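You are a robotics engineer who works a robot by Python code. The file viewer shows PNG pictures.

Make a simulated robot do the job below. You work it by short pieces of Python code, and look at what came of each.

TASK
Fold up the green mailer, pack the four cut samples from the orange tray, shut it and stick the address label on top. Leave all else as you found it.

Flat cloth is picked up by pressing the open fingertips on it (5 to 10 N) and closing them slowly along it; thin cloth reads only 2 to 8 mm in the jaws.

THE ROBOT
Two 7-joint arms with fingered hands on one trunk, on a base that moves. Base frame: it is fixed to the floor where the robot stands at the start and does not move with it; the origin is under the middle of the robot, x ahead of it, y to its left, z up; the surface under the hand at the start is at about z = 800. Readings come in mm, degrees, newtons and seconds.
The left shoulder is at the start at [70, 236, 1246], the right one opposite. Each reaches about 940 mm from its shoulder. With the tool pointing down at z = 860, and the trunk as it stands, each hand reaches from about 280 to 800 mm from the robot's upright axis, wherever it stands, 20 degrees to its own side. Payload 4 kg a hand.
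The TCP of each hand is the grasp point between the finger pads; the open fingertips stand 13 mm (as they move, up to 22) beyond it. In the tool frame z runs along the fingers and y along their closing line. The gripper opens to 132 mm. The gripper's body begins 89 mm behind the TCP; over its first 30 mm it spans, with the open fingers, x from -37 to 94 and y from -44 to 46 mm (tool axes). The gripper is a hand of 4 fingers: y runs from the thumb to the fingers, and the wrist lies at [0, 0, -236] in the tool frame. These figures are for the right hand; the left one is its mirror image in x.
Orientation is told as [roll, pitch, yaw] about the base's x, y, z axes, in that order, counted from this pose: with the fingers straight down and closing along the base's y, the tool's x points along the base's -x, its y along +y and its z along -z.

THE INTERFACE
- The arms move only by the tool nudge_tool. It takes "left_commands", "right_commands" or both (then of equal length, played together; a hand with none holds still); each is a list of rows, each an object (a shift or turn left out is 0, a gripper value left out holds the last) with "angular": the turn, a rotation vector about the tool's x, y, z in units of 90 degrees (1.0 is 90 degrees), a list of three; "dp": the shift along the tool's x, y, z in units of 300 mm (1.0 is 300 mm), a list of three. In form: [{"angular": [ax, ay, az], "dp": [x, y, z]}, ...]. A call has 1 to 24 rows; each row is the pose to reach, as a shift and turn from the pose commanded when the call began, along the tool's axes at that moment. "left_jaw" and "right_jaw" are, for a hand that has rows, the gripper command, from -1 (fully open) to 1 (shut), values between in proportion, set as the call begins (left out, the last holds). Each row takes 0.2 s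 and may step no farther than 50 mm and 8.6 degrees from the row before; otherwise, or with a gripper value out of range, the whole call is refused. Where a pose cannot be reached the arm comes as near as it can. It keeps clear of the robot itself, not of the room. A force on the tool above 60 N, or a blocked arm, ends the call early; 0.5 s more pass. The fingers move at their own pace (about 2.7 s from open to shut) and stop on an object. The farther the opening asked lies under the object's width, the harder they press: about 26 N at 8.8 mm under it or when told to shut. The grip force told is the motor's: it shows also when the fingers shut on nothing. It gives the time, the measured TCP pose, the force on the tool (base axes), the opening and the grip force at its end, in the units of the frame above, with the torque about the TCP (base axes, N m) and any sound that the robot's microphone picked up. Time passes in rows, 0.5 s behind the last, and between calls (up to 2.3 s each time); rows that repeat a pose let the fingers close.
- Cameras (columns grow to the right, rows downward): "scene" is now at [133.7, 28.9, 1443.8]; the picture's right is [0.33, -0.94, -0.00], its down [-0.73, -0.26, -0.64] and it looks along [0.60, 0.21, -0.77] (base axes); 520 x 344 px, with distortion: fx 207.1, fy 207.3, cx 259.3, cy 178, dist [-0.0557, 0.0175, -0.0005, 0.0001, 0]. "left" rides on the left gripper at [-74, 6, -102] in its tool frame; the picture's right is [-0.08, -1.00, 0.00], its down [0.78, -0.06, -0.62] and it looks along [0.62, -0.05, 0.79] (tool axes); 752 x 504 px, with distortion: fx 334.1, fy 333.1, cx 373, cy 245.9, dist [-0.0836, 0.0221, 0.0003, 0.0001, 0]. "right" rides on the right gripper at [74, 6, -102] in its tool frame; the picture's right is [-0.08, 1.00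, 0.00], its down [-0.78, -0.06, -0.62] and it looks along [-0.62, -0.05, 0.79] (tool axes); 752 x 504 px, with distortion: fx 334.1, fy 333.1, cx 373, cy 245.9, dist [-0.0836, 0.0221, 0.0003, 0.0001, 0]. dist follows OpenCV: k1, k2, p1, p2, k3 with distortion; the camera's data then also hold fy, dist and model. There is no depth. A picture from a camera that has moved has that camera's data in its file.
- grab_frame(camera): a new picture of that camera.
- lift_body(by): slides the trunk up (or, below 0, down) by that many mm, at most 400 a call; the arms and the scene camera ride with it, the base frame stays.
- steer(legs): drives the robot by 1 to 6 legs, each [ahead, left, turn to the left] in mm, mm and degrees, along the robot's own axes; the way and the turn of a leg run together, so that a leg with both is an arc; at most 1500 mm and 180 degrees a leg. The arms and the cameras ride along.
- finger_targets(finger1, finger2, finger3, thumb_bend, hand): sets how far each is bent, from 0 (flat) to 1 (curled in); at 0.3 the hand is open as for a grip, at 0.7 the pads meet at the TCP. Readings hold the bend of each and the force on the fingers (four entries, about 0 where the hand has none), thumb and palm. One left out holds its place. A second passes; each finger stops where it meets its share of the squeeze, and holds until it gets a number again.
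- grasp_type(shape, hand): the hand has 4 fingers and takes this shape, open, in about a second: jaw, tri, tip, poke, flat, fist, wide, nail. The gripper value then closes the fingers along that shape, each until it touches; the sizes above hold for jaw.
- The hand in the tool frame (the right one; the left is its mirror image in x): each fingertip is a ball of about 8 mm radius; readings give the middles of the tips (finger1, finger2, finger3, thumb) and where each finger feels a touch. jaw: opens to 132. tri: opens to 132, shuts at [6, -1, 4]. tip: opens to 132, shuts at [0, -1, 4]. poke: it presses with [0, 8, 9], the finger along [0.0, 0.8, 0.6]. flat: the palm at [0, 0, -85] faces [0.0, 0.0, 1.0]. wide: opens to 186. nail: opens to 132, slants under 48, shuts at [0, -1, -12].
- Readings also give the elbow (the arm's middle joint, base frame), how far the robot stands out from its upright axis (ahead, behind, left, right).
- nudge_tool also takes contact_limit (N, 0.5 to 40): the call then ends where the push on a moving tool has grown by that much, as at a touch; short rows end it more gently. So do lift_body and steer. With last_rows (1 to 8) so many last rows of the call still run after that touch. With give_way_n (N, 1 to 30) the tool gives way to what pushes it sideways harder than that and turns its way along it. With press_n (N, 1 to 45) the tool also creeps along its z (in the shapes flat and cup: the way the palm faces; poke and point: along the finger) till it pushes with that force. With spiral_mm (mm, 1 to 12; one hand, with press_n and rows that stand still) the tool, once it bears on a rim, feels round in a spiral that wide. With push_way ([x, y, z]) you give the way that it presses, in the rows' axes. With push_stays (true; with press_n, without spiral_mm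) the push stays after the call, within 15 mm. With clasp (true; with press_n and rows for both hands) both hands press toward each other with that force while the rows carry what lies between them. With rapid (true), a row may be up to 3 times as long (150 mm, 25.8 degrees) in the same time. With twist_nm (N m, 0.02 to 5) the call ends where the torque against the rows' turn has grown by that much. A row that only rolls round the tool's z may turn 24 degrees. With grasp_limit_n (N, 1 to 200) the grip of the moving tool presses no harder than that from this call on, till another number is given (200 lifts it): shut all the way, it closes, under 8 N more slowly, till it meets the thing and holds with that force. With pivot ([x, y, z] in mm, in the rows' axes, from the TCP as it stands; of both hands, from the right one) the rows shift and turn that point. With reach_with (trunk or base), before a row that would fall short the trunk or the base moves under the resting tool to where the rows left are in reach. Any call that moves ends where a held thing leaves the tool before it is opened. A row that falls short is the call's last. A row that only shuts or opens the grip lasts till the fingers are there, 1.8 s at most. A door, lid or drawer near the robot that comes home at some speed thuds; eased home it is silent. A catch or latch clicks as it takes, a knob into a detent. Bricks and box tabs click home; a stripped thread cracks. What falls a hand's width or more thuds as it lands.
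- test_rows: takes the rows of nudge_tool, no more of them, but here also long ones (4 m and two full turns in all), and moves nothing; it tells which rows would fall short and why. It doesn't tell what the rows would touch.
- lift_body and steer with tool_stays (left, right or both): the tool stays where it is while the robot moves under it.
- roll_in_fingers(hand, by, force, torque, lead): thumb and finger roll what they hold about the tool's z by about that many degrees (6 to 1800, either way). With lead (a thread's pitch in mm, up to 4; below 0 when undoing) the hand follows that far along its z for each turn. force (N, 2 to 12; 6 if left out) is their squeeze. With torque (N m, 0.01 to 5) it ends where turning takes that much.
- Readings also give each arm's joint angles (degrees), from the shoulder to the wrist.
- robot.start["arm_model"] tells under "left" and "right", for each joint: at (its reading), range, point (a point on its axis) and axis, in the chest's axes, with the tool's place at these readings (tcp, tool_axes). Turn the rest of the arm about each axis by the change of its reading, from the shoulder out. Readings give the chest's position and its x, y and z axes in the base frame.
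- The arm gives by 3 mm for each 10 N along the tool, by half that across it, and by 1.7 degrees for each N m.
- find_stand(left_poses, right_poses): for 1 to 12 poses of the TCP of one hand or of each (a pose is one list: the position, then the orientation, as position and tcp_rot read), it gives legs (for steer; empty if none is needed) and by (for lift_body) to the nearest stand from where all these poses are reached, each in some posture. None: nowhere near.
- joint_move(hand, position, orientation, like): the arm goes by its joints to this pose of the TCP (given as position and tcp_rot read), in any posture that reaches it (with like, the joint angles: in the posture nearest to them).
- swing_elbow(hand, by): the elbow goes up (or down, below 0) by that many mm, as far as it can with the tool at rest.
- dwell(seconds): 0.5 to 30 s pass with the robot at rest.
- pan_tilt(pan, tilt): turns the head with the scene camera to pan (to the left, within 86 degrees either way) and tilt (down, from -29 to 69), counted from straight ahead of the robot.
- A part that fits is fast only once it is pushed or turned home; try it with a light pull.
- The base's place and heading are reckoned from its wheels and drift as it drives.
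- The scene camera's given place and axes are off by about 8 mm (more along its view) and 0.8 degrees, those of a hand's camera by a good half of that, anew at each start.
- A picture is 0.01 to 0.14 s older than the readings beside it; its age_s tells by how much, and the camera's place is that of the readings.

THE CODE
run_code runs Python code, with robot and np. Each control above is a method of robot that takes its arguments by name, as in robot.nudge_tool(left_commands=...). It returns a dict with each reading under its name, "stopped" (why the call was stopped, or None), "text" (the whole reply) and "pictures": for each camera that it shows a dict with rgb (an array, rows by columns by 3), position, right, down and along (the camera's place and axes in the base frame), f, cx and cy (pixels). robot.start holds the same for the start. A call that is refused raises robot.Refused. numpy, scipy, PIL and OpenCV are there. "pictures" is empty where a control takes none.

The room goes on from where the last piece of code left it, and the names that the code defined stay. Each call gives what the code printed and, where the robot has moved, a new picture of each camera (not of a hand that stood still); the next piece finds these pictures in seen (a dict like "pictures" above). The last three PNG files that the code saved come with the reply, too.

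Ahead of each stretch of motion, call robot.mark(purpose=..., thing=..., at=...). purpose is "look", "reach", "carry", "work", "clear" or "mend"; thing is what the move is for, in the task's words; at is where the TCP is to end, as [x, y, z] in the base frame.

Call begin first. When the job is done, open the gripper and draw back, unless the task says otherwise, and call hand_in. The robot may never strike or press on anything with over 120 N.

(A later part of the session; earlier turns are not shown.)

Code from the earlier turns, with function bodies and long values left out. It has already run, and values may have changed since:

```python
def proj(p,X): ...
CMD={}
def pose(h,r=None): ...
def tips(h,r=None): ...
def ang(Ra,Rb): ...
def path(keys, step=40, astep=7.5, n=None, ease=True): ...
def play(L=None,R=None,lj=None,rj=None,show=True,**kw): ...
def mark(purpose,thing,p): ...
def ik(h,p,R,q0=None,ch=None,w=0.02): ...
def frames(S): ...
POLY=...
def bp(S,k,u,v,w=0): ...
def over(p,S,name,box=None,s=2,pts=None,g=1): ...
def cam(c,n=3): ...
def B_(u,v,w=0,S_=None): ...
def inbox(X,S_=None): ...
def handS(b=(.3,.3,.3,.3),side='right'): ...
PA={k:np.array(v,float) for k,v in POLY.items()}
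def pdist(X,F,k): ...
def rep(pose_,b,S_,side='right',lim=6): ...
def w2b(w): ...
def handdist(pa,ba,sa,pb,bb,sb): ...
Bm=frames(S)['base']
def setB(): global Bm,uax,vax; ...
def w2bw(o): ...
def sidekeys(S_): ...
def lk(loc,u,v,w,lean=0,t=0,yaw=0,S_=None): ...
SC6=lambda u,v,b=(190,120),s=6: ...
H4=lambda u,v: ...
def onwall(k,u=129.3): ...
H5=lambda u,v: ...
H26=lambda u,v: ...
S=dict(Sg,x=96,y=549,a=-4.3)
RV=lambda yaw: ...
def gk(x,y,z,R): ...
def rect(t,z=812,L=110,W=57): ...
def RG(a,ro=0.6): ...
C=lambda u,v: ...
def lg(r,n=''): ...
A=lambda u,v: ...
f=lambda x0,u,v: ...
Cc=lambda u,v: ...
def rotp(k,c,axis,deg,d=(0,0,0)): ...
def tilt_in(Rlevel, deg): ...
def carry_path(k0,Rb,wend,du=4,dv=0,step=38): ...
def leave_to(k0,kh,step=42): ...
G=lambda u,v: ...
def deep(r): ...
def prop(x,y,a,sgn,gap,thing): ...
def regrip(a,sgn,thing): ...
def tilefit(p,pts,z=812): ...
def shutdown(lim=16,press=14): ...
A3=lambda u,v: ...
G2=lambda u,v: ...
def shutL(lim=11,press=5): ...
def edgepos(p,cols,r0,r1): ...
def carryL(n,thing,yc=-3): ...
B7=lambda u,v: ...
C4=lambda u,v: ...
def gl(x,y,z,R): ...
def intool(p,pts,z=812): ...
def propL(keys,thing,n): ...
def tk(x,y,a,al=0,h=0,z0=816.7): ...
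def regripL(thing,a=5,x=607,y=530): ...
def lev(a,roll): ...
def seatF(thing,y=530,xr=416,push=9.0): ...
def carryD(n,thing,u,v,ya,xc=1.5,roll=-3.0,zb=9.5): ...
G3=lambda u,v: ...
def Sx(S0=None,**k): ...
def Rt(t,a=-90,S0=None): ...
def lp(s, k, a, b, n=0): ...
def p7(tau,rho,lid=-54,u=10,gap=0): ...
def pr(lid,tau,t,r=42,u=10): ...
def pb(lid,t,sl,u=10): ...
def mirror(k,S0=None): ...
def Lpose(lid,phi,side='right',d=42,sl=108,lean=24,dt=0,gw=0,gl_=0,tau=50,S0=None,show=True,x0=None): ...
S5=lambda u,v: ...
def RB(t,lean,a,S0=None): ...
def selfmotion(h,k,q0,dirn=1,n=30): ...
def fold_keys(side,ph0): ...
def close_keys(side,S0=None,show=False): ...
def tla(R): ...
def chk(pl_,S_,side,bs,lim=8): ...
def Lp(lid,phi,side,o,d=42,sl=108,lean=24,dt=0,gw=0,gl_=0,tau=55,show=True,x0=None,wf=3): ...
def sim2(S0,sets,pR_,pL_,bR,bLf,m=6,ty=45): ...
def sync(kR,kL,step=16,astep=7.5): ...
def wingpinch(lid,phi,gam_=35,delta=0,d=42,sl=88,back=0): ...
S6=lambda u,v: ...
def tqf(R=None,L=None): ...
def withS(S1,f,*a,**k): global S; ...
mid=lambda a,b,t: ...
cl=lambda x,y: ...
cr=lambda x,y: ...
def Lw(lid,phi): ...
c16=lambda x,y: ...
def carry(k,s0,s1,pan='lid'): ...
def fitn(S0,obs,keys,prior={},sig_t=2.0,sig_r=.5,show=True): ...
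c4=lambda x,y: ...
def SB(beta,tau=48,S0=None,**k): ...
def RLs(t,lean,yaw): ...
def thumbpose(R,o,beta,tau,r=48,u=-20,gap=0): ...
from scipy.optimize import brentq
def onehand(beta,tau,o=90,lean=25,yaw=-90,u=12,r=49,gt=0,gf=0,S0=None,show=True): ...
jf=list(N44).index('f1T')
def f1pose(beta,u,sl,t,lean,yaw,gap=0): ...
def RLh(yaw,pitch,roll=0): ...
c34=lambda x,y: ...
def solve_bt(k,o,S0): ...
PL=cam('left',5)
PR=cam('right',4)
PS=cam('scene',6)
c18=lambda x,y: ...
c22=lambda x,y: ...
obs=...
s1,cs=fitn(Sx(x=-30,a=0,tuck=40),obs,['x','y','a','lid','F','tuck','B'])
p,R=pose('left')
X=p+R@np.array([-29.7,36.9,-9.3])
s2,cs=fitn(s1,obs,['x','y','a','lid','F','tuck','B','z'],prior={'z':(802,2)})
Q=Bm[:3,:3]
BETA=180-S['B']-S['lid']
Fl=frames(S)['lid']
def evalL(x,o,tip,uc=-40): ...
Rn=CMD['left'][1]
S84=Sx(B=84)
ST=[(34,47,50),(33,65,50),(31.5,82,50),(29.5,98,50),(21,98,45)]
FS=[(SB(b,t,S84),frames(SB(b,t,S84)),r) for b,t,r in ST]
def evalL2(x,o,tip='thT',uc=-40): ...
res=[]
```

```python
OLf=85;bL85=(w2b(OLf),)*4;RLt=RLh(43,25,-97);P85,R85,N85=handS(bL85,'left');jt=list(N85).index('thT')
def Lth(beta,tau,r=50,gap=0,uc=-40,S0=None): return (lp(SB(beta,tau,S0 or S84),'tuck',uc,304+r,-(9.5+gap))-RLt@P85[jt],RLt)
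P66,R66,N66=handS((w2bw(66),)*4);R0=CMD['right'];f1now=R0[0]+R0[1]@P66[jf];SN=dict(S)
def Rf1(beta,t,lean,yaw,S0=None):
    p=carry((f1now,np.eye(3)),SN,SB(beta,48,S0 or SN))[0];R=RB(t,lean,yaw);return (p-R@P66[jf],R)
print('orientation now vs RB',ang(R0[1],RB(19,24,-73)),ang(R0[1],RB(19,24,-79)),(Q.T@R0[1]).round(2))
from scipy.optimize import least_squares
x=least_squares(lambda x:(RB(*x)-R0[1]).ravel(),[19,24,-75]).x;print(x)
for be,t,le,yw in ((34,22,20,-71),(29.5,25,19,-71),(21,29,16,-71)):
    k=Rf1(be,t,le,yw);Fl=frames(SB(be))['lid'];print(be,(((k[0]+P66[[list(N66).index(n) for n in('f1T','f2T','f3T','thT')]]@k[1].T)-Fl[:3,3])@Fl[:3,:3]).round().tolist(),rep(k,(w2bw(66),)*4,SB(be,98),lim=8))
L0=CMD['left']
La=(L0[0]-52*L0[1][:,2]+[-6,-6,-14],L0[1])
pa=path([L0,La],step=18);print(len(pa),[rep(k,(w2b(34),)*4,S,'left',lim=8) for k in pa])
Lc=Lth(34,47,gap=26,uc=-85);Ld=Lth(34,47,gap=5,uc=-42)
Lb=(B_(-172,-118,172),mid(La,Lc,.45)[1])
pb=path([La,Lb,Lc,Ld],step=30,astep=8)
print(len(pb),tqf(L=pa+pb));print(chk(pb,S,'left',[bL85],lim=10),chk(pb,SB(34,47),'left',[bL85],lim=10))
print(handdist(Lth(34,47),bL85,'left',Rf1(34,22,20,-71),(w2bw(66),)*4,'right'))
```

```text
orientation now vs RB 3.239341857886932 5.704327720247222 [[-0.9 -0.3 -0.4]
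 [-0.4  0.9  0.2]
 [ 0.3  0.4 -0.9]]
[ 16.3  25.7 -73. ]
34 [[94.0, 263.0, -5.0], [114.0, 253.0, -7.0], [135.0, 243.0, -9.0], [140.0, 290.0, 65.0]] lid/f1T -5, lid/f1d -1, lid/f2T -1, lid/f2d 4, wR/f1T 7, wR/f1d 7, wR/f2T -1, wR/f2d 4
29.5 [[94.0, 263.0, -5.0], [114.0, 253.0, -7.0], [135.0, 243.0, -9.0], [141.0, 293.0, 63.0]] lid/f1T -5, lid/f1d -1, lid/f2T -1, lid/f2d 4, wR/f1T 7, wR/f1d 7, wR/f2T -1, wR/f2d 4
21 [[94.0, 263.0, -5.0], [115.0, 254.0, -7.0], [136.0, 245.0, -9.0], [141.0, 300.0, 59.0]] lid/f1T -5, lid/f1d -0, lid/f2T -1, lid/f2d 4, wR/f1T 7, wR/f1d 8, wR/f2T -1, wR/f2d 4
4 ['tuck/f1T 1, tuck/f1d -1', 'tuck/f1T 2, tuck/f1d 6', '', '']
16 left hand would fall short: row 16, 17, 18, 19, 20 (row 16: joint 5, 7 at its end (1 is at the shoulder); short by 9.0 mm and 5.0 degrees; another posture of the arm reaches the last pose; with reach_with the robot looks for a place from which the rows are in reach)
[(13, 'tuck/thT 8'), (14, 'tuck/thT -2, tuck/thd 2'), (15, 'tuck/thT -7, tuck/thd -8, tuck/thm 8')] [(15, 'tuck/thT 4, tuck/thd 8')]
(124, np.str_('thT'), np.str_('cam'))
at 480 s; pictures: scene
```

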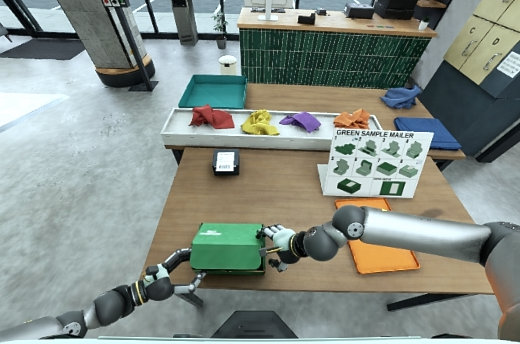

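```python
ST=[(34,47,50),(33,65,50),(31.5,82,50),(29.5,98,50),(22,98,44)]
FS=[(SB(b,t,S84),frames(SB(b,t,S84)),r) for b,t,r in ST]
def evalL3(x,o,tip='f3T',uc=-35):
    R=RLh(*x);P_,Rr,N=handS((w2b(o),)*4,'left');j=list(N).index(tip);m=np.array([n[-1]!='T' and n[-1]!='d' or n[:2]=='th' for n in N]);md=np.array([n[0]=='f' and n[-1]=='d' for n in N]);mt=np.array([n[0]=='f' and n[-1]=='T' and n!=tip for n in N])
    w1=w2=w3=wF=99;ks=[]
    for s,F,r in FS:
        k=(lp(s,'tuck',uc,304+r,-9.5)-R@P_[j],R);X=k[0]+P_@R.T;ks.append(k)
        d=pdist(X,F['tuck'],'tuck')-Rr;w1=min(w1,d[m].min());w2=min(w2,d[md].min());w3=min(w3,d[mt].min())
        for pn in('lid','F','Ls'): wF=min(wF,(pdist(X,F[pn],pn)-Rr).min())
    return (w1,w2,w3,wF),ks
res=[]
for o in (34,60):
    for yw in range(20,63,7):
      for pi in range(5,36,5):
        for ro in range(30,91,10):
            w,ks=evalL3((yw,pi,ro),o)
            wr=min(np.linalg.norm(k[0]-236*k[1][:,2]-[-186,156,1376]) for k in ks)
            if w[0]>6 and w[1]>1.5 and w[2]>1 and w[3]>5 and wr>350: res.append((round(ang(Rn,ks[0][1])),o,yw,pi,ro,np.round(w,1),round(wr)))
res.sort(key=lambda r:r[0]);[print(*r) for r in res[:30]]
```

```text
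29 60 48 15 30 [12.6  1.7  9.6 10.3] 360
30 60 41 15 30 [14.2  2.4  8.2 10.3] 356
30 60 48 10 30 [11.2  1.8 10.8 10.3] 380
31 60 41 10 30 [12.   2.2  9.5 10.3] 377
31 60 48 5 30 [ 8.8  1.5 12.  10.3] 400
32 60 41 5 30 [ 9.6  1.7 10.8 10.3] 397
33 60 34 15 30 [14.9  2.8  6.7 10.3] 356
34 34 34 10 30 [10.   1.8  8.2 10.3] 370
34 60 34 10 30 [12.6  2.4  8.2 10.3] 376
35 34 34 5 30 [ 9.5  1.9  9.6 10.3] 390
35 60 34 5 30 [10.3  1.9  9.6 10.2] 397
37 60 27 15 30 [15.5  3.   5.3 10.3] 358
38 60 27 10 30 [13.3  2.5  6.8 10.3] 378
39 60 27 5 30 [11.   2.   8.4 10. ] 398
39 60 41 15 40 [15.8  2.6 10.2 10.3] 364
39 60 48 10 40 [12.8  2.  12.9 10.3] 387
39 60 48 15 40 [13.5  2.  11.8 10.3] 367
40 60 41 10 40 [13.6  2.7 11.4 10.3] 384
40 60 48 5 40 [10.5  2.  13.9 10.3] 408
41 34 34 15 40 [10.4  2.   8.5 10.3] 355
41 34 41 5 40 [13.   1.6 12.5 10.3] 398
41 60 20 15 30 [ 8.7  3.1  3.8 10.1] 362
41 60 34 15 40 [16.4  3.3  8.5 10.3] 363
41 60 41 5 40 [11.2  2.2 12.5 10.3] 405
42 34 34 10 40 [ 9.3  2.2  9.8 10.3] 375
42 60 20 10 30 [ 7.3  2.6  5.4 10.3] 382
42 60 34 10 40 [14.2  2.8  9.8 10.3] 383
43 34 34 5 40 [ 8.1  2.3 11.  10.3] 396
43 60 27 15 40 [17.   3.4  6.7 10.3] 365
43 60 34 5 40 [11.9  2.3 11.  10.3] 404
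at 480 s; pictures: none, as the robot has not moved
```

```python
bL34=(w2b(34),)*4;RLt=RLh(34,12,45);print(evalL3((34,12,45),34)[0]);P34,R34,N34=handS(bL34,'left');j3=list(N34).index('f3T')
def Lth(beta,tau,r=50,gap=0,uc=-35,S0=None): return (lp(SB(beta,tau,S0 or S84),'tuck',uc,304+r,-(9.5+gap))-RLt@P34[j3],RLt)
Lc=Lth(34,47,gap=30,uc=-115);Ld=Lth(34,47,gap=12,uc=-55);Le=Lth(34,47,gap=0,uc=-36)
La=(L0[0]-50*L0[1][:,2]+[-6,-4,-3],L0[1])
Lb=(B_(-150,-108,178),mid(La,Lc,.5)[1])
pb=path([L0,La,Lb,Lc,Ld,Le],step=24,astep=8)
ks=[Le]+[Lth(b,t,r) for b,t,r in ST[1:4]];pc=path(ks,step=10)
print(len(pb),len(pc),tqf(L=pb+pc))
for i,k in enumerate(pb): print(i,inbox(k[0]).round(),'|',rep(k,bL34,S,'left',lim=12),'|',rep(k,bL34,SB(34,47),'left',lim=12))
kr=[R0,Rf1(34,21,21,-72)];kr2=[kr[-1],Rf1(33,22,20.5,-72),Rf1(31.5,23,20,-72),Rf1(29.5,24.5,19,-72)]
print(handdist(Le,bL34,'left',kr[-1],(w2bw(66),)*4,'right'),handdist(ks[-1],bL34,'left',kr2[-1],(w2bw(66),)*4,'right'))
```

```text
(np.float64(10.864500507699901), np.float64(2.264445838907559), np.float64(9.95276711098013), np.float64(10.314778280658867))
13 6 every row is in reach
0 [-95. -97. 138.] | tuck/f1T -1, tuck/f1d -2 | tuck/f1T -4, tuck/f1d -2, tuck/f2T 6, tuck/f2d 7, tuck/thT 3, tuck/thd 7
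1 [-111. -109.  141.] | tuck/f1T 6, tuck/f1d 12 | tuck/f1T 9, tuck/f2T 12
2 [-125. -115.  145.] |  | 
3 [-137. -113.  154.] |  | 
4 [-146. -110.  169.] |  | 
5 [-150. -108.  178.] |  | 
6 [-136. -112.  183.] |  | 
7 [-108. -119.  186.] |  | 
8 [ -84. -121.  187.] |  | 
9 [ -62. -120.  182.] | tuck/f3T 8, tuck/f3d 12 | 
10 [ -41. -118.  174.] | tuck/f3T 0, tuck/f3d 4 | 
11 [ -24. -117.  167.] | tuck/f2T 9, tuck/f3T -8, tuck/f3d -4, tuck/f3m 10 | tuck/f3T 9, tuck/thT 10
12 [ -10. -115.  158.] | tuck/f2T -0, tuck/f2d 3, tuck/f3T -2, tuck/f3d -8, tuck/f3m 0 | tuck/f3T -1, tuck/f3d 3, tuck/thT 9
(81, np.str_('f1T'), np.str_('cam')) (98, np.str_('f1T'), np.str_('cam'))
at 480 s; pictures: scene
```

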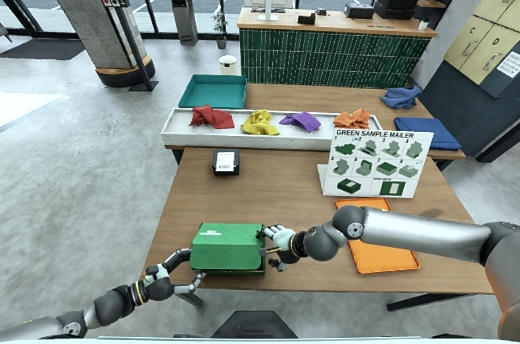

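```python
Ld2=Lth(34,47,gap=12,uc=-42)
pb=path([L0,La,Lb,Lc,Ld2],step=24,astep=8)
pr=[R0]*3+path(kr,n=4)
mark('mend','tuck flap',Ld2[0])
r=play(L=pb,R=pr)
PL=cam('left',4);PR=cam('right',3);PS=cam('scene',4)
S.update(SB(34,47))
over(PL,S,'l.png',s=1.6,g=.7);over(PR,S,'r.png',box=(0,0,640,320),s=2,g=.8);over(PS,S,'s.png',box=(160,200,300,310),s=7,g=.7)
```

```text
t 483.2 stopped: None
   right_touch [[23.3, 35.2, 8.9], None, None, None]
   left joints allow a turn about the tool's z of [230.0, -120.0]
   right joints allow a turn about the tool's z of [60.0, -320.0]
  left [-55.9 369.  970.1] z [ 56.  80. -21.] y [-49.  53.  69.] F [-0.1 -0.6 -0.1] M [-3.  2. -3.] w 33.8 g 0.1 ff [0.0, 0.0, 0.0, 0.1, 0.0, 0.0] q [-30.  58. -61. 127.  41.  10.  57.]
  right [ 90.  452.9 923.6] z [-36.  34. -87.] y [-28.  85.  45.] F [-0.1 -0.2  2.4] M [ 5.  5. -4.] w 66.0 g 0.0 ff [2.0, 0.0, 0.0, 0.1, 0.0, 0.0] q [ 47.  45. -86. 130. -48. -52. 122.]
at 483 s; pictures: scene, right, left, l.png, r.png, s.png
```

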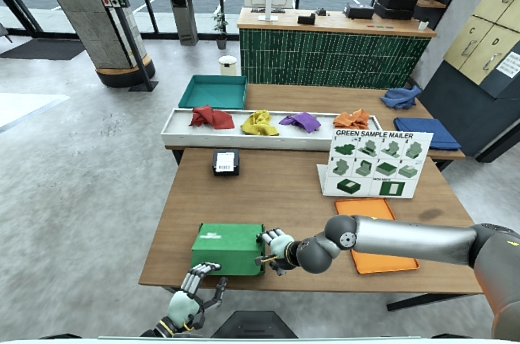

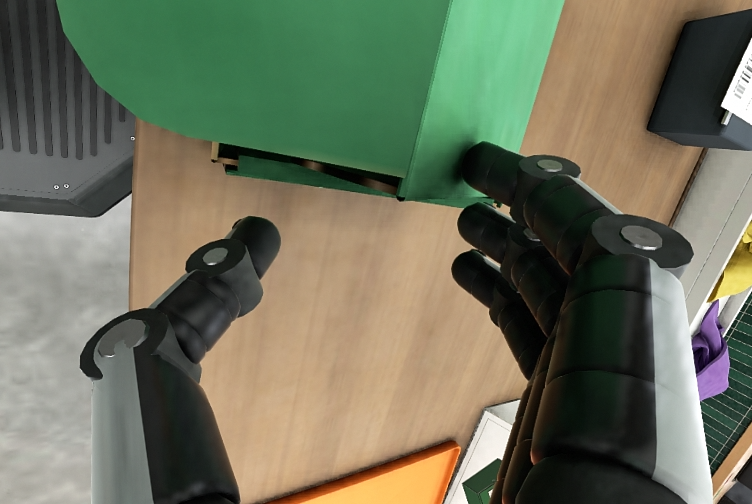

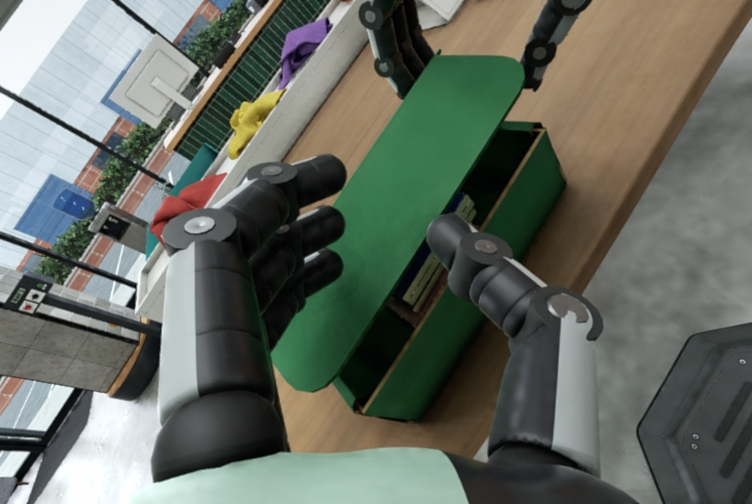

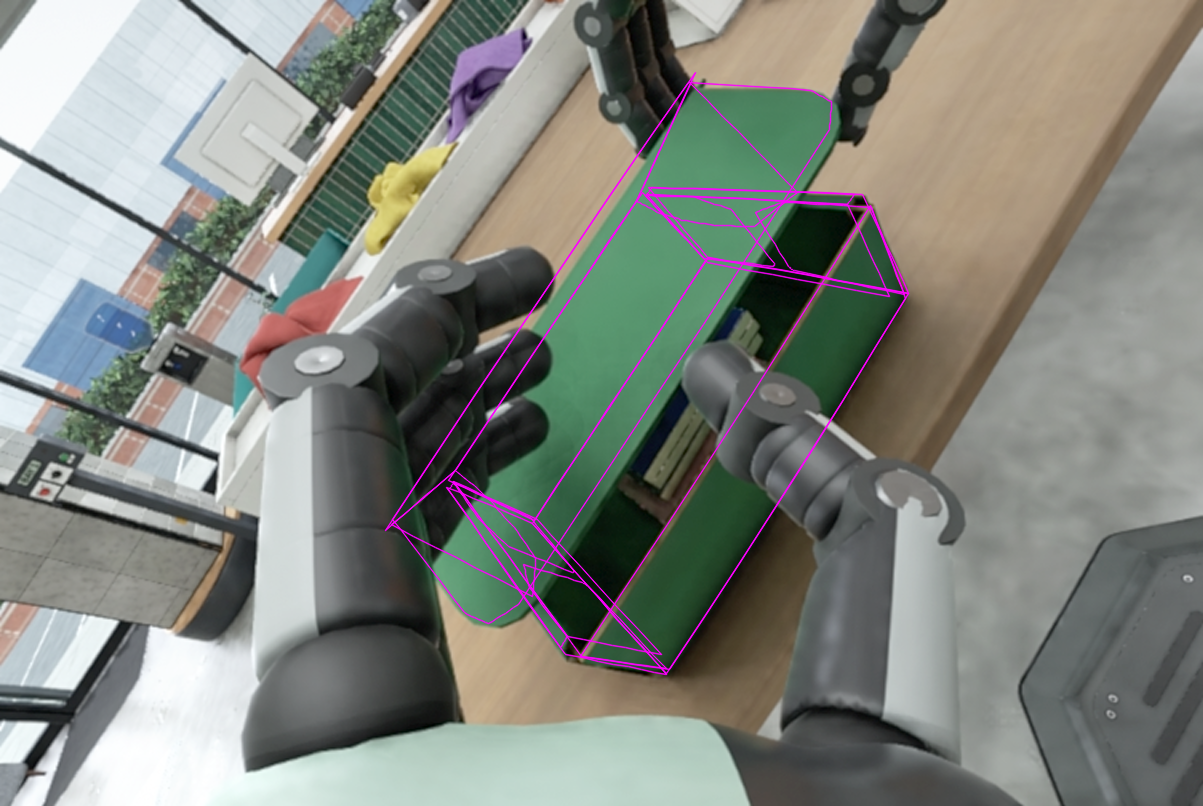

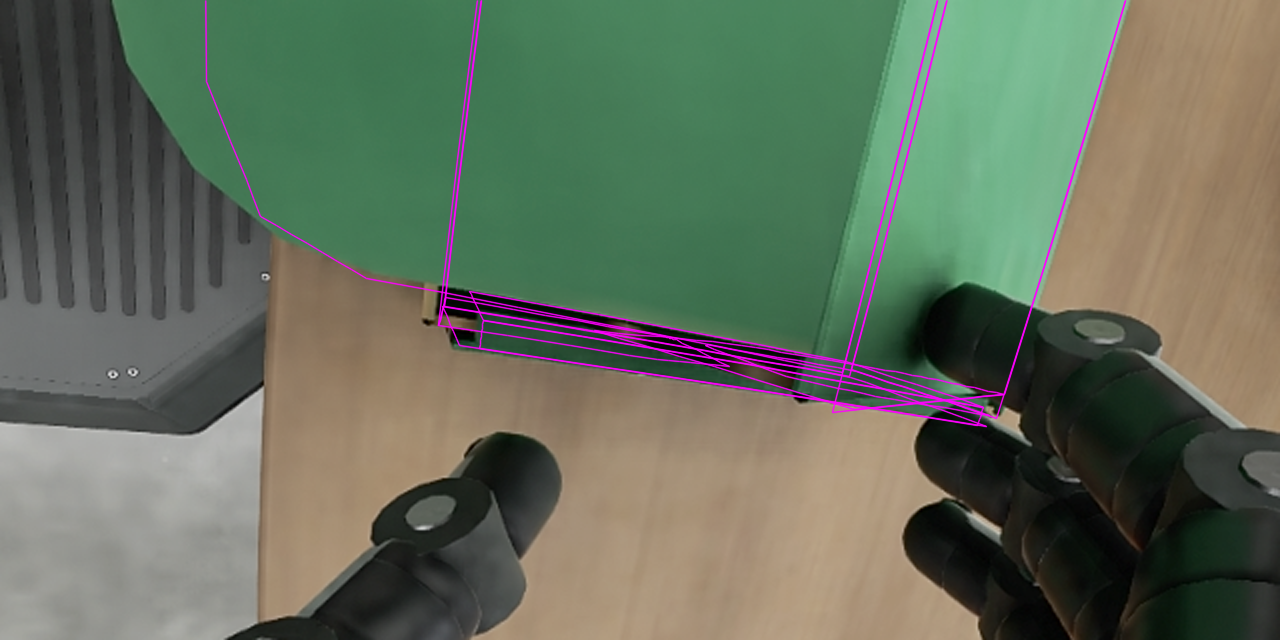

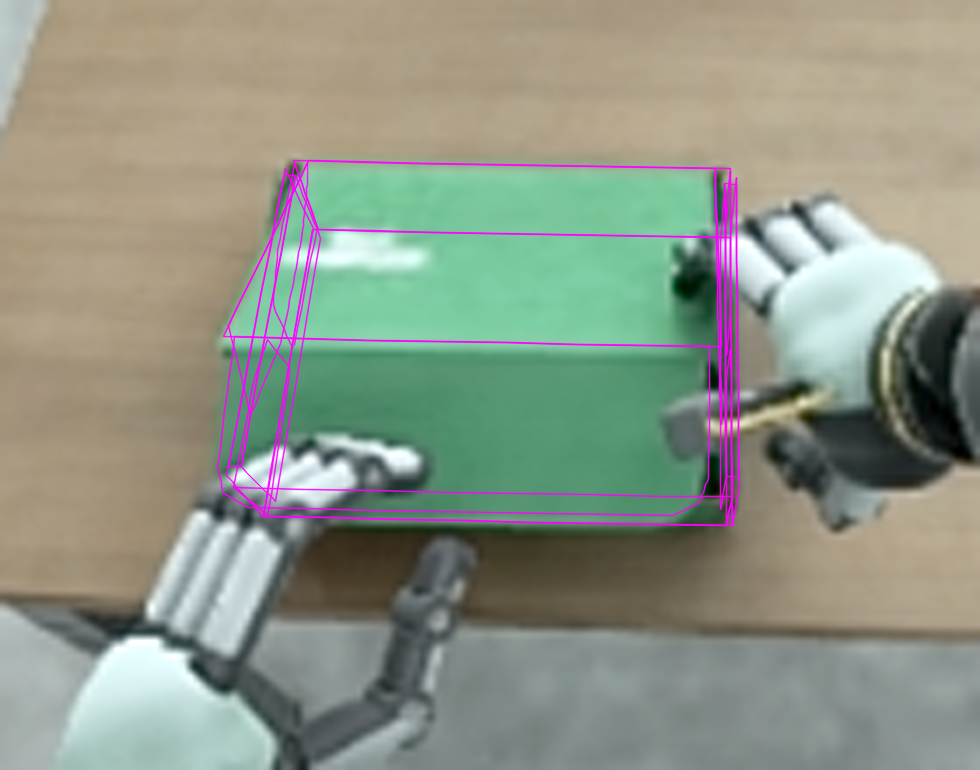

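```python
c2=lambda x,y:np.array([(x+.5)/2-.5,(y+.5)/2-.5])
obs=[(PL,'lid',(108,304,-1),c16(702,80)),(PL,'F',(116,-151,-1),c16(872,207)),(PL,'R',(119,-78,-2),c16(906,296)),(PL,'L',(-119,-78,-2),c16(668,676)),(PL,'F',(-116,-151,-1),c16(580,660)),
(PR,'lid',(108,304,-1),c2(800,400)),(PR,'F',(116,-151,-1),c2(429,323)),(PR,'R',(196,-78,-2),c2(452,349)),(PR,'B',(116,153,-1),c2(998,412))]
s1,cs=fitn(S,obs,['x','y','a','lid','F','B','z'],prior={'z':(800.5,1.5)})
print('beta',180-s1['B']-s1['lid'])
for ta in (49,):
    s1['tuck']=ta
    over(cs[0],s1,'l.png',box=(230,30,600,440),s=2.5,g=.7);over(cs[1],s1,'r.png',box=(0,0,640,320),s=2,g=.8)
```

```text
{'x': -37.5, 'y': 485.4, 'a': 0.0, 'lid': 61.8, 'F': 86.3, 'B': 85.7, 'z': 799.9} sd [1.9 1.9 0.4 2.  0.6 1.6 1.2] 
res [ 0.   0.2 -0.6  0.7  1.1 -1.8 -1.5  1.2  0.9 -0.4  0.2 -0.2 -0.2 -0.5  0.3  0.6 -0.3  0.1] 
cam [-0.2 -0.9  1.4 -0.1 -0.2 -0.   0.2  0.9 -0.2 -0.  -0.1 -0.1]
beta 32.5
at 483 s; pictures: l.png, r.png
```

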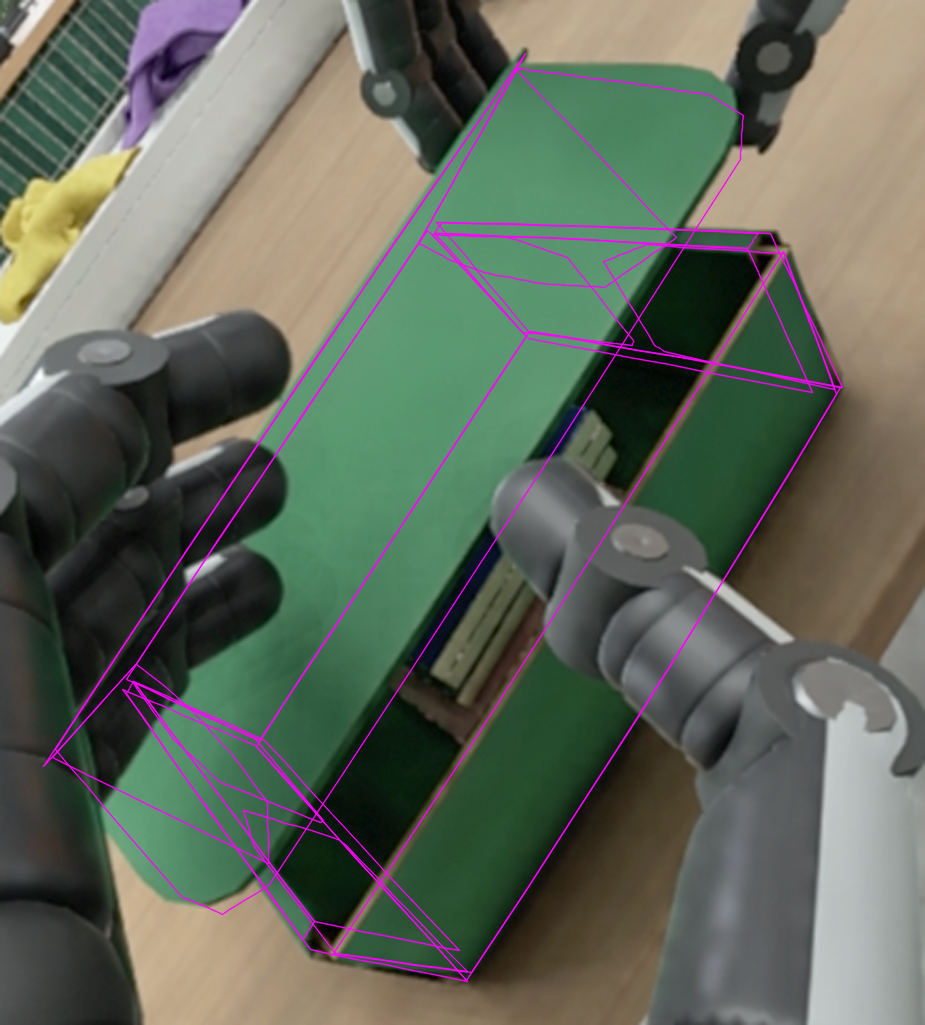

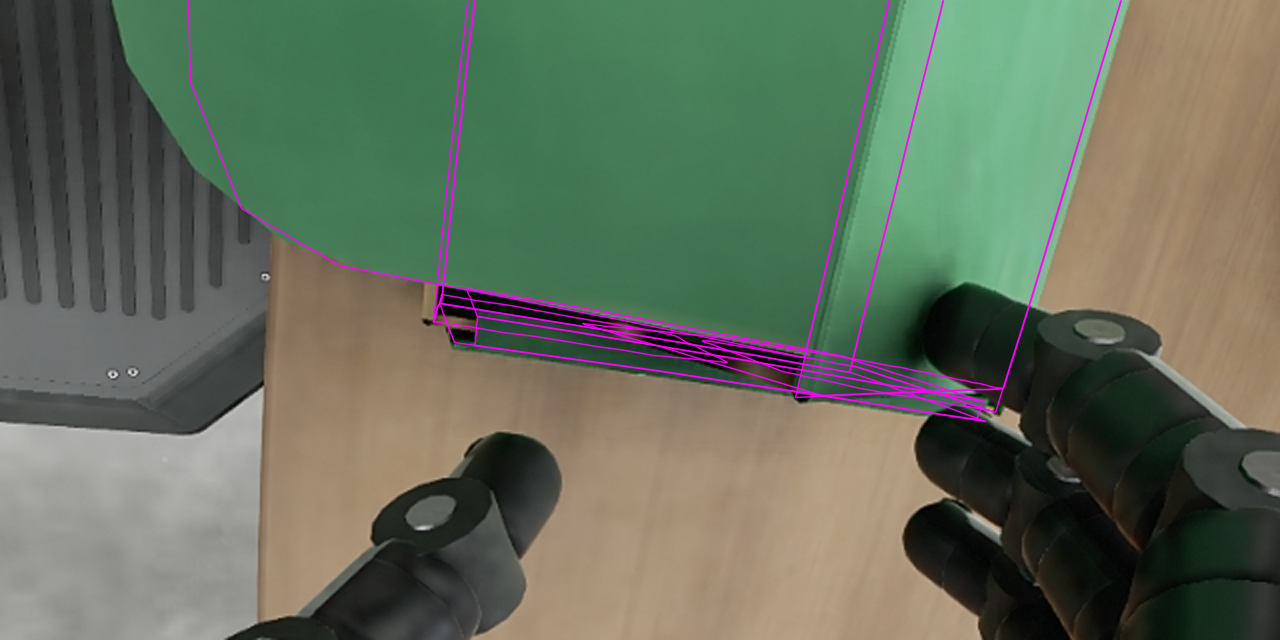

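```python
S.update(s1);S.update(tuck=45);setB();Q=Bm[:3,:3];S84=Sx(B=84.3);S85=Sx(B=85)
RLt=CMD['left'][1]
ks=[CMD['left'],Lth(32.5,46,S0=S,uc=-38),Lth(32.3,65,S0=S85,uc=-38),Lth(32,82,S0=S85,uc=-38),Lth(31.7,97,uc=-38)]
pc=path(ks,step=10);print(len(pc),tqf(L=pc),[inbox(k[0]+k[1]@P34[j3]).round().tolist() for k in ks])
mark('work','tuck flap',ks[-1][0])
r=play(L=pc)
PL=cam('left',4);PR=cam('right',3);PS=cam('scene',4)
S.update(SB(31.7,97,S84))
over(PL,S,'l.png',box=(200,0,650,504),s=2,g=.6);over(PR,S,'r.png',box=(0,0,640,320),s=2,g=.7);over(PS,S,'s.png',box=(160,200,300,310),s=7,g=.7)
```

```text
7 every row is in reach [[-42.0, -92.0, 170.0], [-38.0, -95.0, 155.0], [-38.0, -91.0, 138.0], [-38.0, -84.0, 124.0], [-38.0, -74.0, 113.0]]
t 485.0 stopped: None
   left_touch [None, None, [28.6, 24.7, 13.5], None]
   left joints allow a turn about the tool's z of [240.0, -120.0]
  left [-53.1 387.7 911.3] z [ 56.  80. -21.] y [-49.  53.  69.] F [-0.9 -2.   2.2] M [6. 8. 9.] w 33.5 g 0.0 ff [0.1, 0.1, 2.7, 0.0, 0.1, 0.0] q [-26.  51. -60. 116.  37.  13.  62.]
  right [ 90.  454.5 923.2] z [-36.  34. -87.] y [-28.  85.  45.] F [-0.4  0.1 -0.5] M [-3. -2.  0.] w 65.9 g 0.1 ff [0.0, 0.2, 0.0, 0.0, 0.0, 0.1] q [ 47.  44. -86. 130. -48. -52. 122.]
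at 485 s; pictures: scene, left, l.png, r.png, s.png
```

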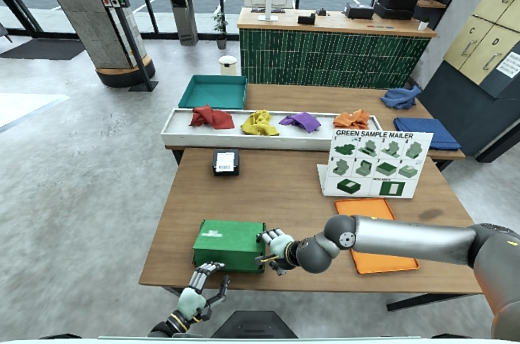

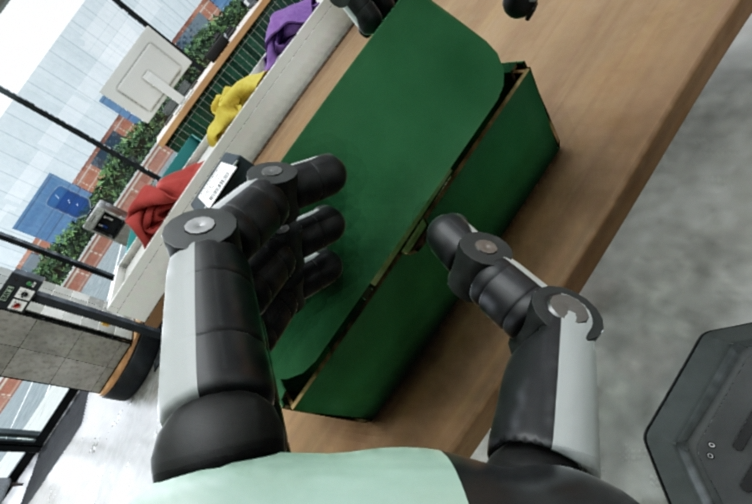

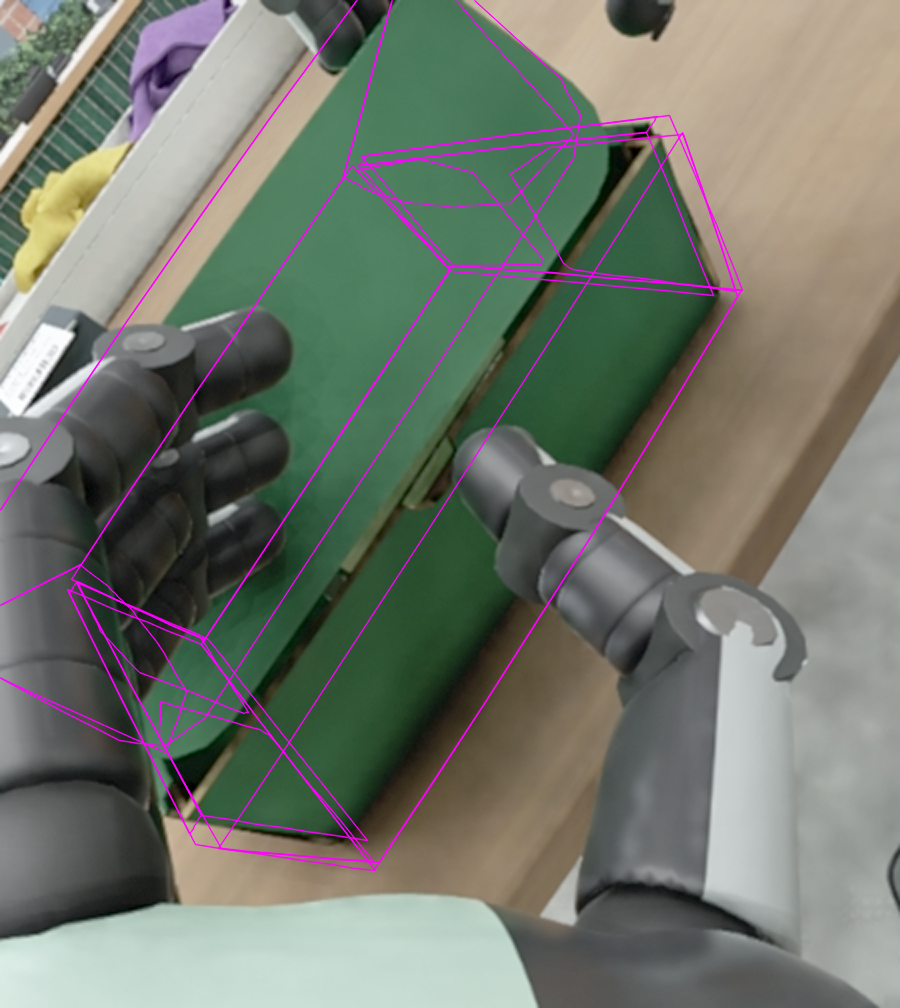

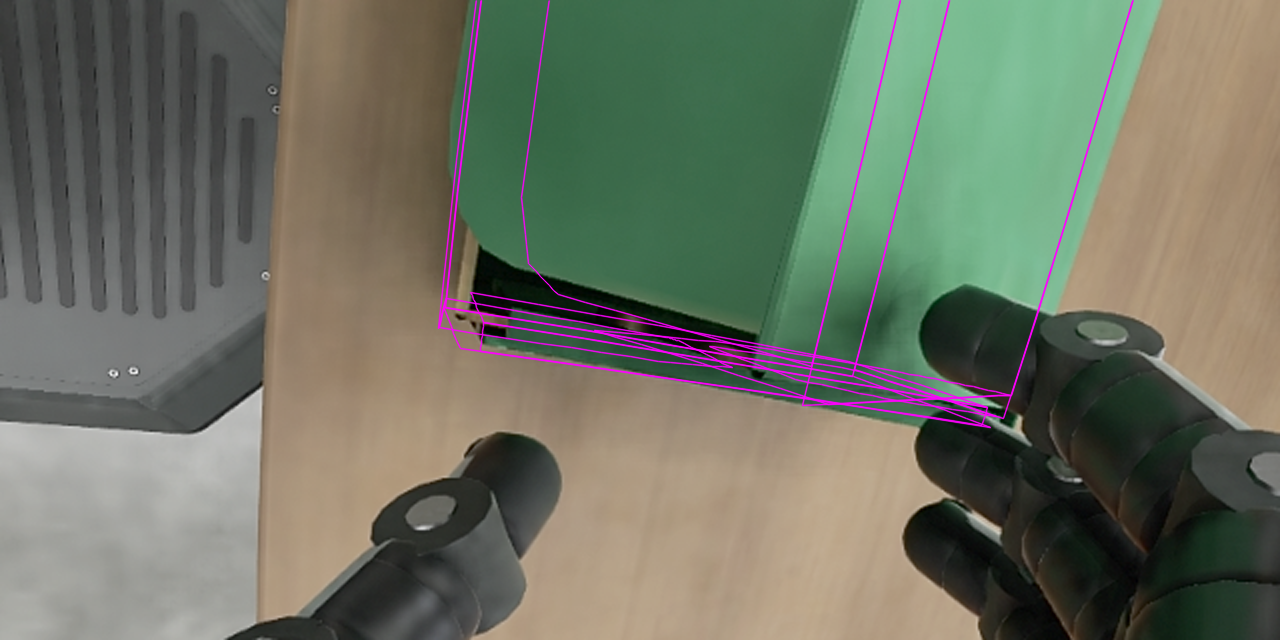

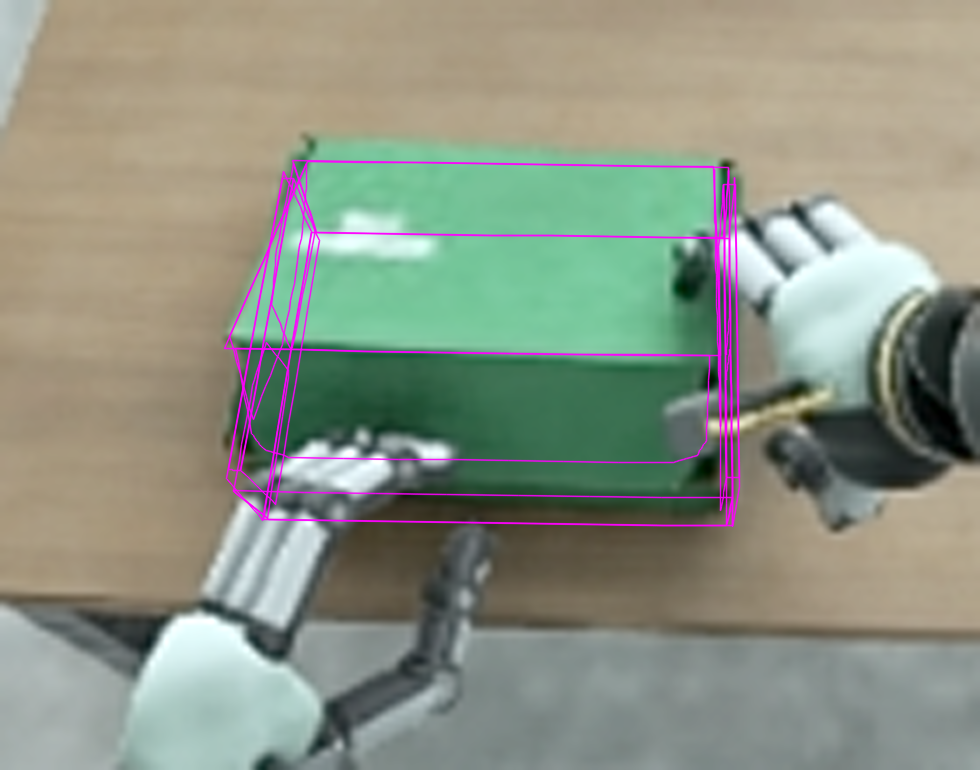

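```python
cL=lambda x,y:np.array([200+(x+.5)/2-.5,(y+.5)/2-.5])
obs=[(PL,'F',(116,-151,-1),cL(657,133)),(PL,'R',(119,-78,-2),cL(718,293)),(PL,'L',(-119,-78,-2),cL(338,843)),(PL,'F',(-116,-151,-1),cL(186,820)),
(PR,'lid',(108,304,-1),c2(759,374)),(PR,'F',(116,-151,-1),c2(460,316)),(PR,'R',(196,-78,-2),c2(480,343)),(PR,'B',(116,153,-1),c2(1015,418))]
s1,cs=fitn(S,obs,['x','y','a','lid','F','B','z'],prior={'z':(800.,1.)})
print('beta',180-s1['B']-s1['lid'])
def linefit(c,uv,s,L):
    U=proj(c,[bp(s,'tuck',-80,304+L,-2),bp(s,'tuck',80,304+L,-2)]);d=U[1]-U[0];d/=np.linalg.norm(d);return (uv-U[0])@np.array([-d[1],d[0]])
z=least_squares(lambda x:[linefit(cs[1],c2(456,90),Sx(s1,tuck=x[0]),x[1]),linefit(cs[0],cL(420,472),Sx(s1,tuck=x[0]),x[1]),linefit(cs[0],cL(560,255),Sx(s1,tuck=x[0]),x[1])],[80,68]);print(z.x,z.fun)
s1['tuck']=z.x[0]
print('tip',inbox(bp(s1,'tuck',0,304+z.x[1],-2),s1).round(1),'wall top inner',inbox(bp(s1,'F',0,-151,0),s1).round(1),'f3',inbox(tips('left')[2],s1).round(1))
Ft=frames(s1)['tuck'];print(((tips('left')-Ft[:3,3])@Ft[:3,:3]).round(1));Fl=frames(s1)['lid'];print(((tips('right')-Fl[:3,3])@Fl[:3,:3]).round(1))
over(cs[0],s1,'l.png',box=(200,0,650,504),s=2,g=.6);over(cs[1],s1,'r.png',box=(150,0,560,260),s=3,g=.7)
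```

```text
{'x': -37.7, 'y': 494.5, 'a': -1.6, 'lid': 68.9, 'F': 86.2, 'B': 84.4, 'z': 800.1} sd [1.9 1.9 0.5 4.  0.6 2.8 0.9] 
res [-0.2  1.5  0.4 -2.1 -0.2  1.5  0.2 -0.8  0.3 -0.8 -0.5 -0.4  0.7  0.6 -0.3  0.8] 
cam [ 0.  -1.1 -0.4 -0.5 -0.3  0.3 -0.   1.1 -0.1  0.1 -0.3 -0.5]
beta 26.69999999999999
[85.8 72.4] [-0.   2.  -2.1]
tip [  0.  -88.9  81.9] wall top inner [ -0.  -82.4  73.3] f3 [-38.  -83.8 111.8]
[[ -6.8 327.2 -40. ]
 [-21.9 337.7 -26.6]
 [-38.  348.1 -13. ]
 [  4.1 382.7 -32.6]]
[[ 94.2 268.9 -15.7]
 [114.3 257.1 -17.2]
 [134.6 245.8 -16.9]
 [141.6 304.1  47.7]]
at 485 s; pictures: l.png, r.png
```

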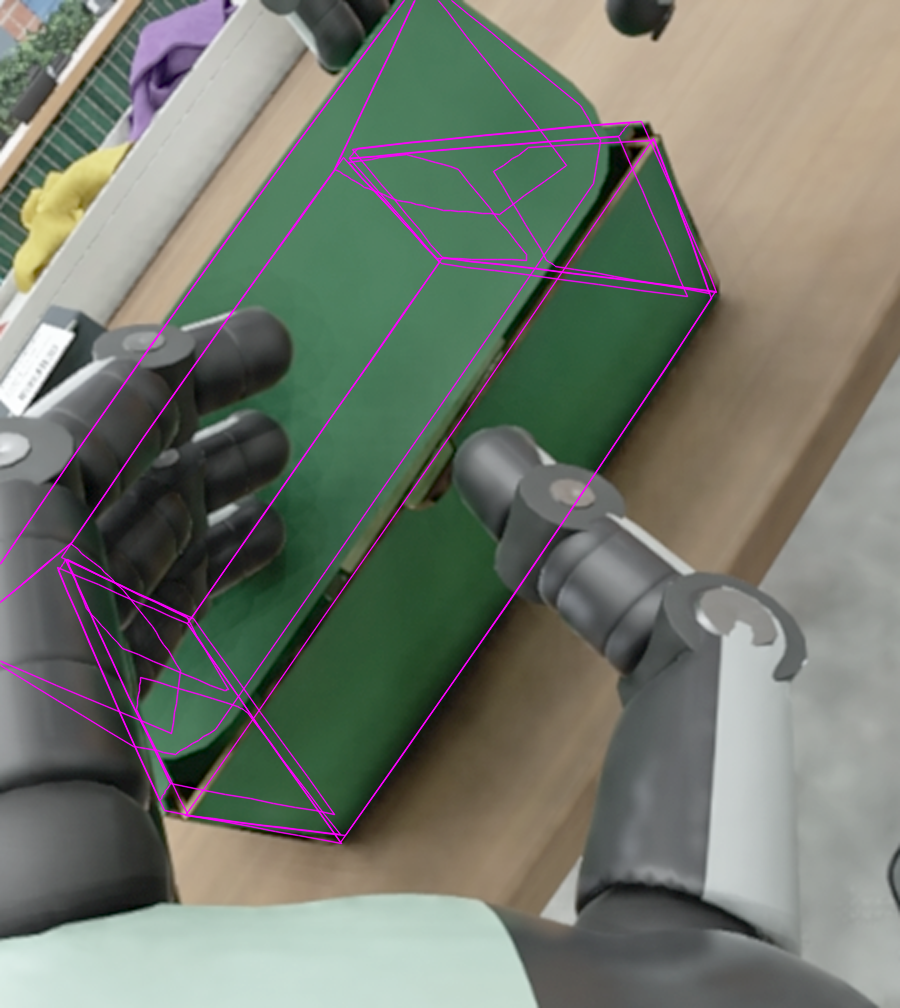

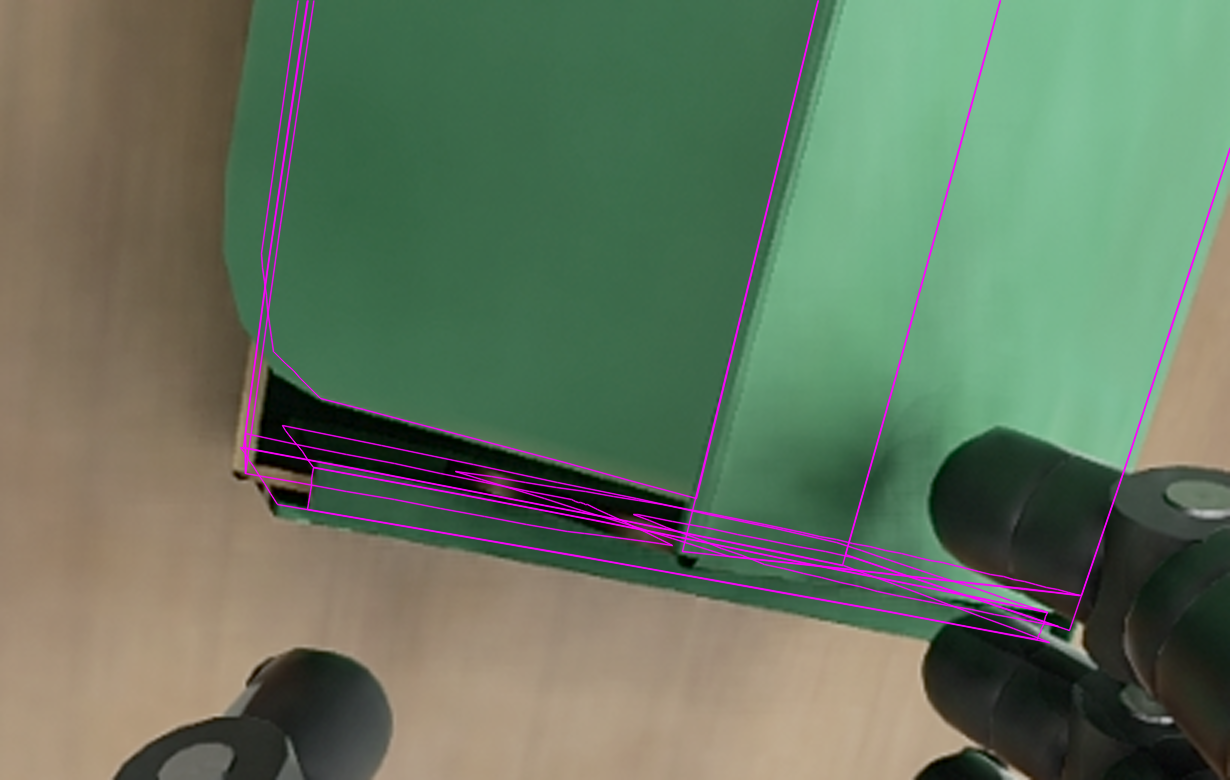

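```python
S.update(s1);setB();Q=Bm[:3,:3]
POLY['tuck']=[(-103,304),(103,304),(103,352),(97,367),(82,376),(-82,376),(-97,367),(-103,352)];PA['tuck']=np.array(POLY['tuck'],float)
bR66=(w2bw(66),)*4;j3r=list(N66).index('f3T');jth_=list(N66).index('thT')
def brace(lean,yaw=-90,uc=15,h=60,gap=1,gth=5,S0=None,show=True):
    s=S0 or S;F=frames(s);p=lp(s,'B',uc,77.5+h,-(9.5+gap))
    def mk(t): R=RB(t,lean,yaw,s);return (p-R@P66[j3r],R)
    def g(t): k=mk(t);L=(k[0]+k[1]@P66[jth_]-F['lid'][:3,3])@F['lid'][:3,:3];return -(L[2]+2)-8.5-gth
    t=brentq(g,-70,20);k=mk(t);L=(k[0]+k[1]@P66[jth_]-F['lid'][:3,3])@F['lid'][:3,:3]
    if show: q,e=ik('right',*k);print(lean,yaw,h,'tilt %.0f'%t,'th u,s',(L[:2]-[0,153]).round(),rep(k,bR66,s,lim=7),'| q',q.round(),round(e,1),'rot',round(ang(k[1],CMD['right'][1])))
    return k,t
for lean in (25,40,55):
    for yaw in (-90,-80):
        for h in (60,66): brace(lean,yaw,h=h)
```

```text
25 -90 60 tilt -37 th u,s [-6. 65.] B/f2T 6, B/f3T 1, B/f3d 5, lid/thT 5 | q [  73.  -11. -122.   31.  -61.   59.  150.] 0.1 rot 68
25 -90 66 tilt -34 th u,s [-6. 69.] B/f2T 6, B/f3T 1, B/f3d 5, lid/f2T 6, lid/f3T 6, lid/f3d 7, lid/thT 5 | q [  72.   -5. -108.   39.  -67.   42.  146.] 0.0 rot 64
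25 -80 60 tilt -41 th u,s [ 8. 68.] B/f1T 6, B/f2T 3, B/f3T 1, B/f3d 6, lid/f1T 7, lid/f2T 5, lid/thT 5 | q [  74.  -11. -131.   31.  -52.   68.  148.] 0.1 rot 66
25 -80 66 tilt -38 th u,s [ 8. 71.] B/f2T 3, B/f3T 1, B/f3d 5, lid/f2T 3, lid/f3T 6, lid/thT 5 | q [  74.   -7. -118.   37.  -62.   54.  140.] 0.0 rot 62
40 -90 60 tilt -34 th u,s [-2. 66.] B/f3T 1, B/f3d 5, lid/thT 5 | q [ 62.   8. -88.  50. -65.  31. 142.] 0.0 rot 69
40 -90 66 tilt -30 th u,s [-2. 70.] B/f3T 1, B/f3d 4, lid/f3T 6, lid/f3d 7, lid/thT 5 | q [ 60.  12. -83.  57. -65.  24. 143.] 0.0 rot 65
40 -80 60 tilt -40 th u,s [ 9. 68.] B/f2T 6, B/f3T 1, B/f3d 5, lid/f2T 7, lid/thT 5 | q [  66.    4. -100.   42.  -62.   46.  136.] 0.0 rot 68
40 -80 66 tilt -36 th u,s [ 9. 71.] B/f2T 6, B/f3T 1, B/f3d 5, lid/f2T 6, lid/f3T 6, lid/thT 5 | q [ 64.   9. -93.  51. -62.  37. 136.] 0.0 rot 65
55 -90 60 tilt -31 th u,s [ 2. 67.] B/f3T 1, B/f3d 4, lid/thT 5 | q [ 49.  18. -70.  60. -61.  25. 136.] 0.0 rot 73
55 -90 66 tilt -27 th u,s [ 2. 71.] B/f3T 1, B/f3d 4, lid/f3T 6, lid/f3d 6, lid/thT 5 | q [ 47.  20. -67.  65. -60.  20. 135.] 0.0 rot 70
55 -80 60 tilt -39 th u,s [11. 68.] B/f3T 1, B/f3d 4, lid/thT 5 | q [ 54.  15. -80.  53. -60.  37. 132.] 0.0 rot 73
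55 -80 66 tilt -36 th u,s [11. 71.] B/f3T 1, B/f3d 4, lid/f3T 6, lid/f3d 7, lid/thT 5 | q [ 52.  18. -76.  59. -59.  31. 131.] 0.0 rot 70
at 485 s; pictures: none, as the robot has not moved
```

```python
kB,tB=brace(45,-90,uc=20,h=63,gap=1,gth=6)
R0=CMD['right']
K1=(R0[0]+Q@[0,28,40],RB(0,31,-79))
K2=(kB[0]+Q@[38,2,58],RB(-24,42,-87))
K3=(kB[0]+Q@[5,9,12],kB[1])
pl=path([R0,K1,K2,K3,kB],step=24,astep=7.5);print(len(pl),tqf(R=pl))
for i,k in enumerate(pl): print(i,inbox(k[0]).round(),rep(k,bR66,S,lim=14),handdist(k,bR66,'right',CMD['left'],bL34,'left')[0])
```

```text
45 -90 63 tilt -32 th u,s [ 4. 68.] B/f3T 1, B/f3d 4, lid/thT 6 | q [ 57.  14. -80.  57. -64.  26. 141.] 0.0 rot 69
14 every row is in reach
0 [130. -35. 132.]  118
1 [130. -30. 143.]  124
2 [130. -24. 153.]  128
3 [130. -16. 161.]  128
4 [129.  -6. 162.]  129
5 [120.   9. 162.]  125
6 [103.  29. 161.]  120
7 [ 82.  48. 161.]  118
8 [ 61.  64. 160.]  119
9 [ 45.  72. 158.]  121
10 [ 32.  76. 147.]  120
11 [ 20.  79. 128.]  118
12 [ 12.  79. 112.] B/f3T 9, B/f3d 12, lid/f3T 9, lid/f3d 13 117
13 [  7.  70. 100.] B/f2T 8, B/f2d 12, B/f3T 1, B/f3d 4, lid/f2T 9, lid/f2d 13, lid/f3T 8, lid/f3d 8, lid/thT 6, lid/thd 10 105
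at 485 s; pictures: scene
```

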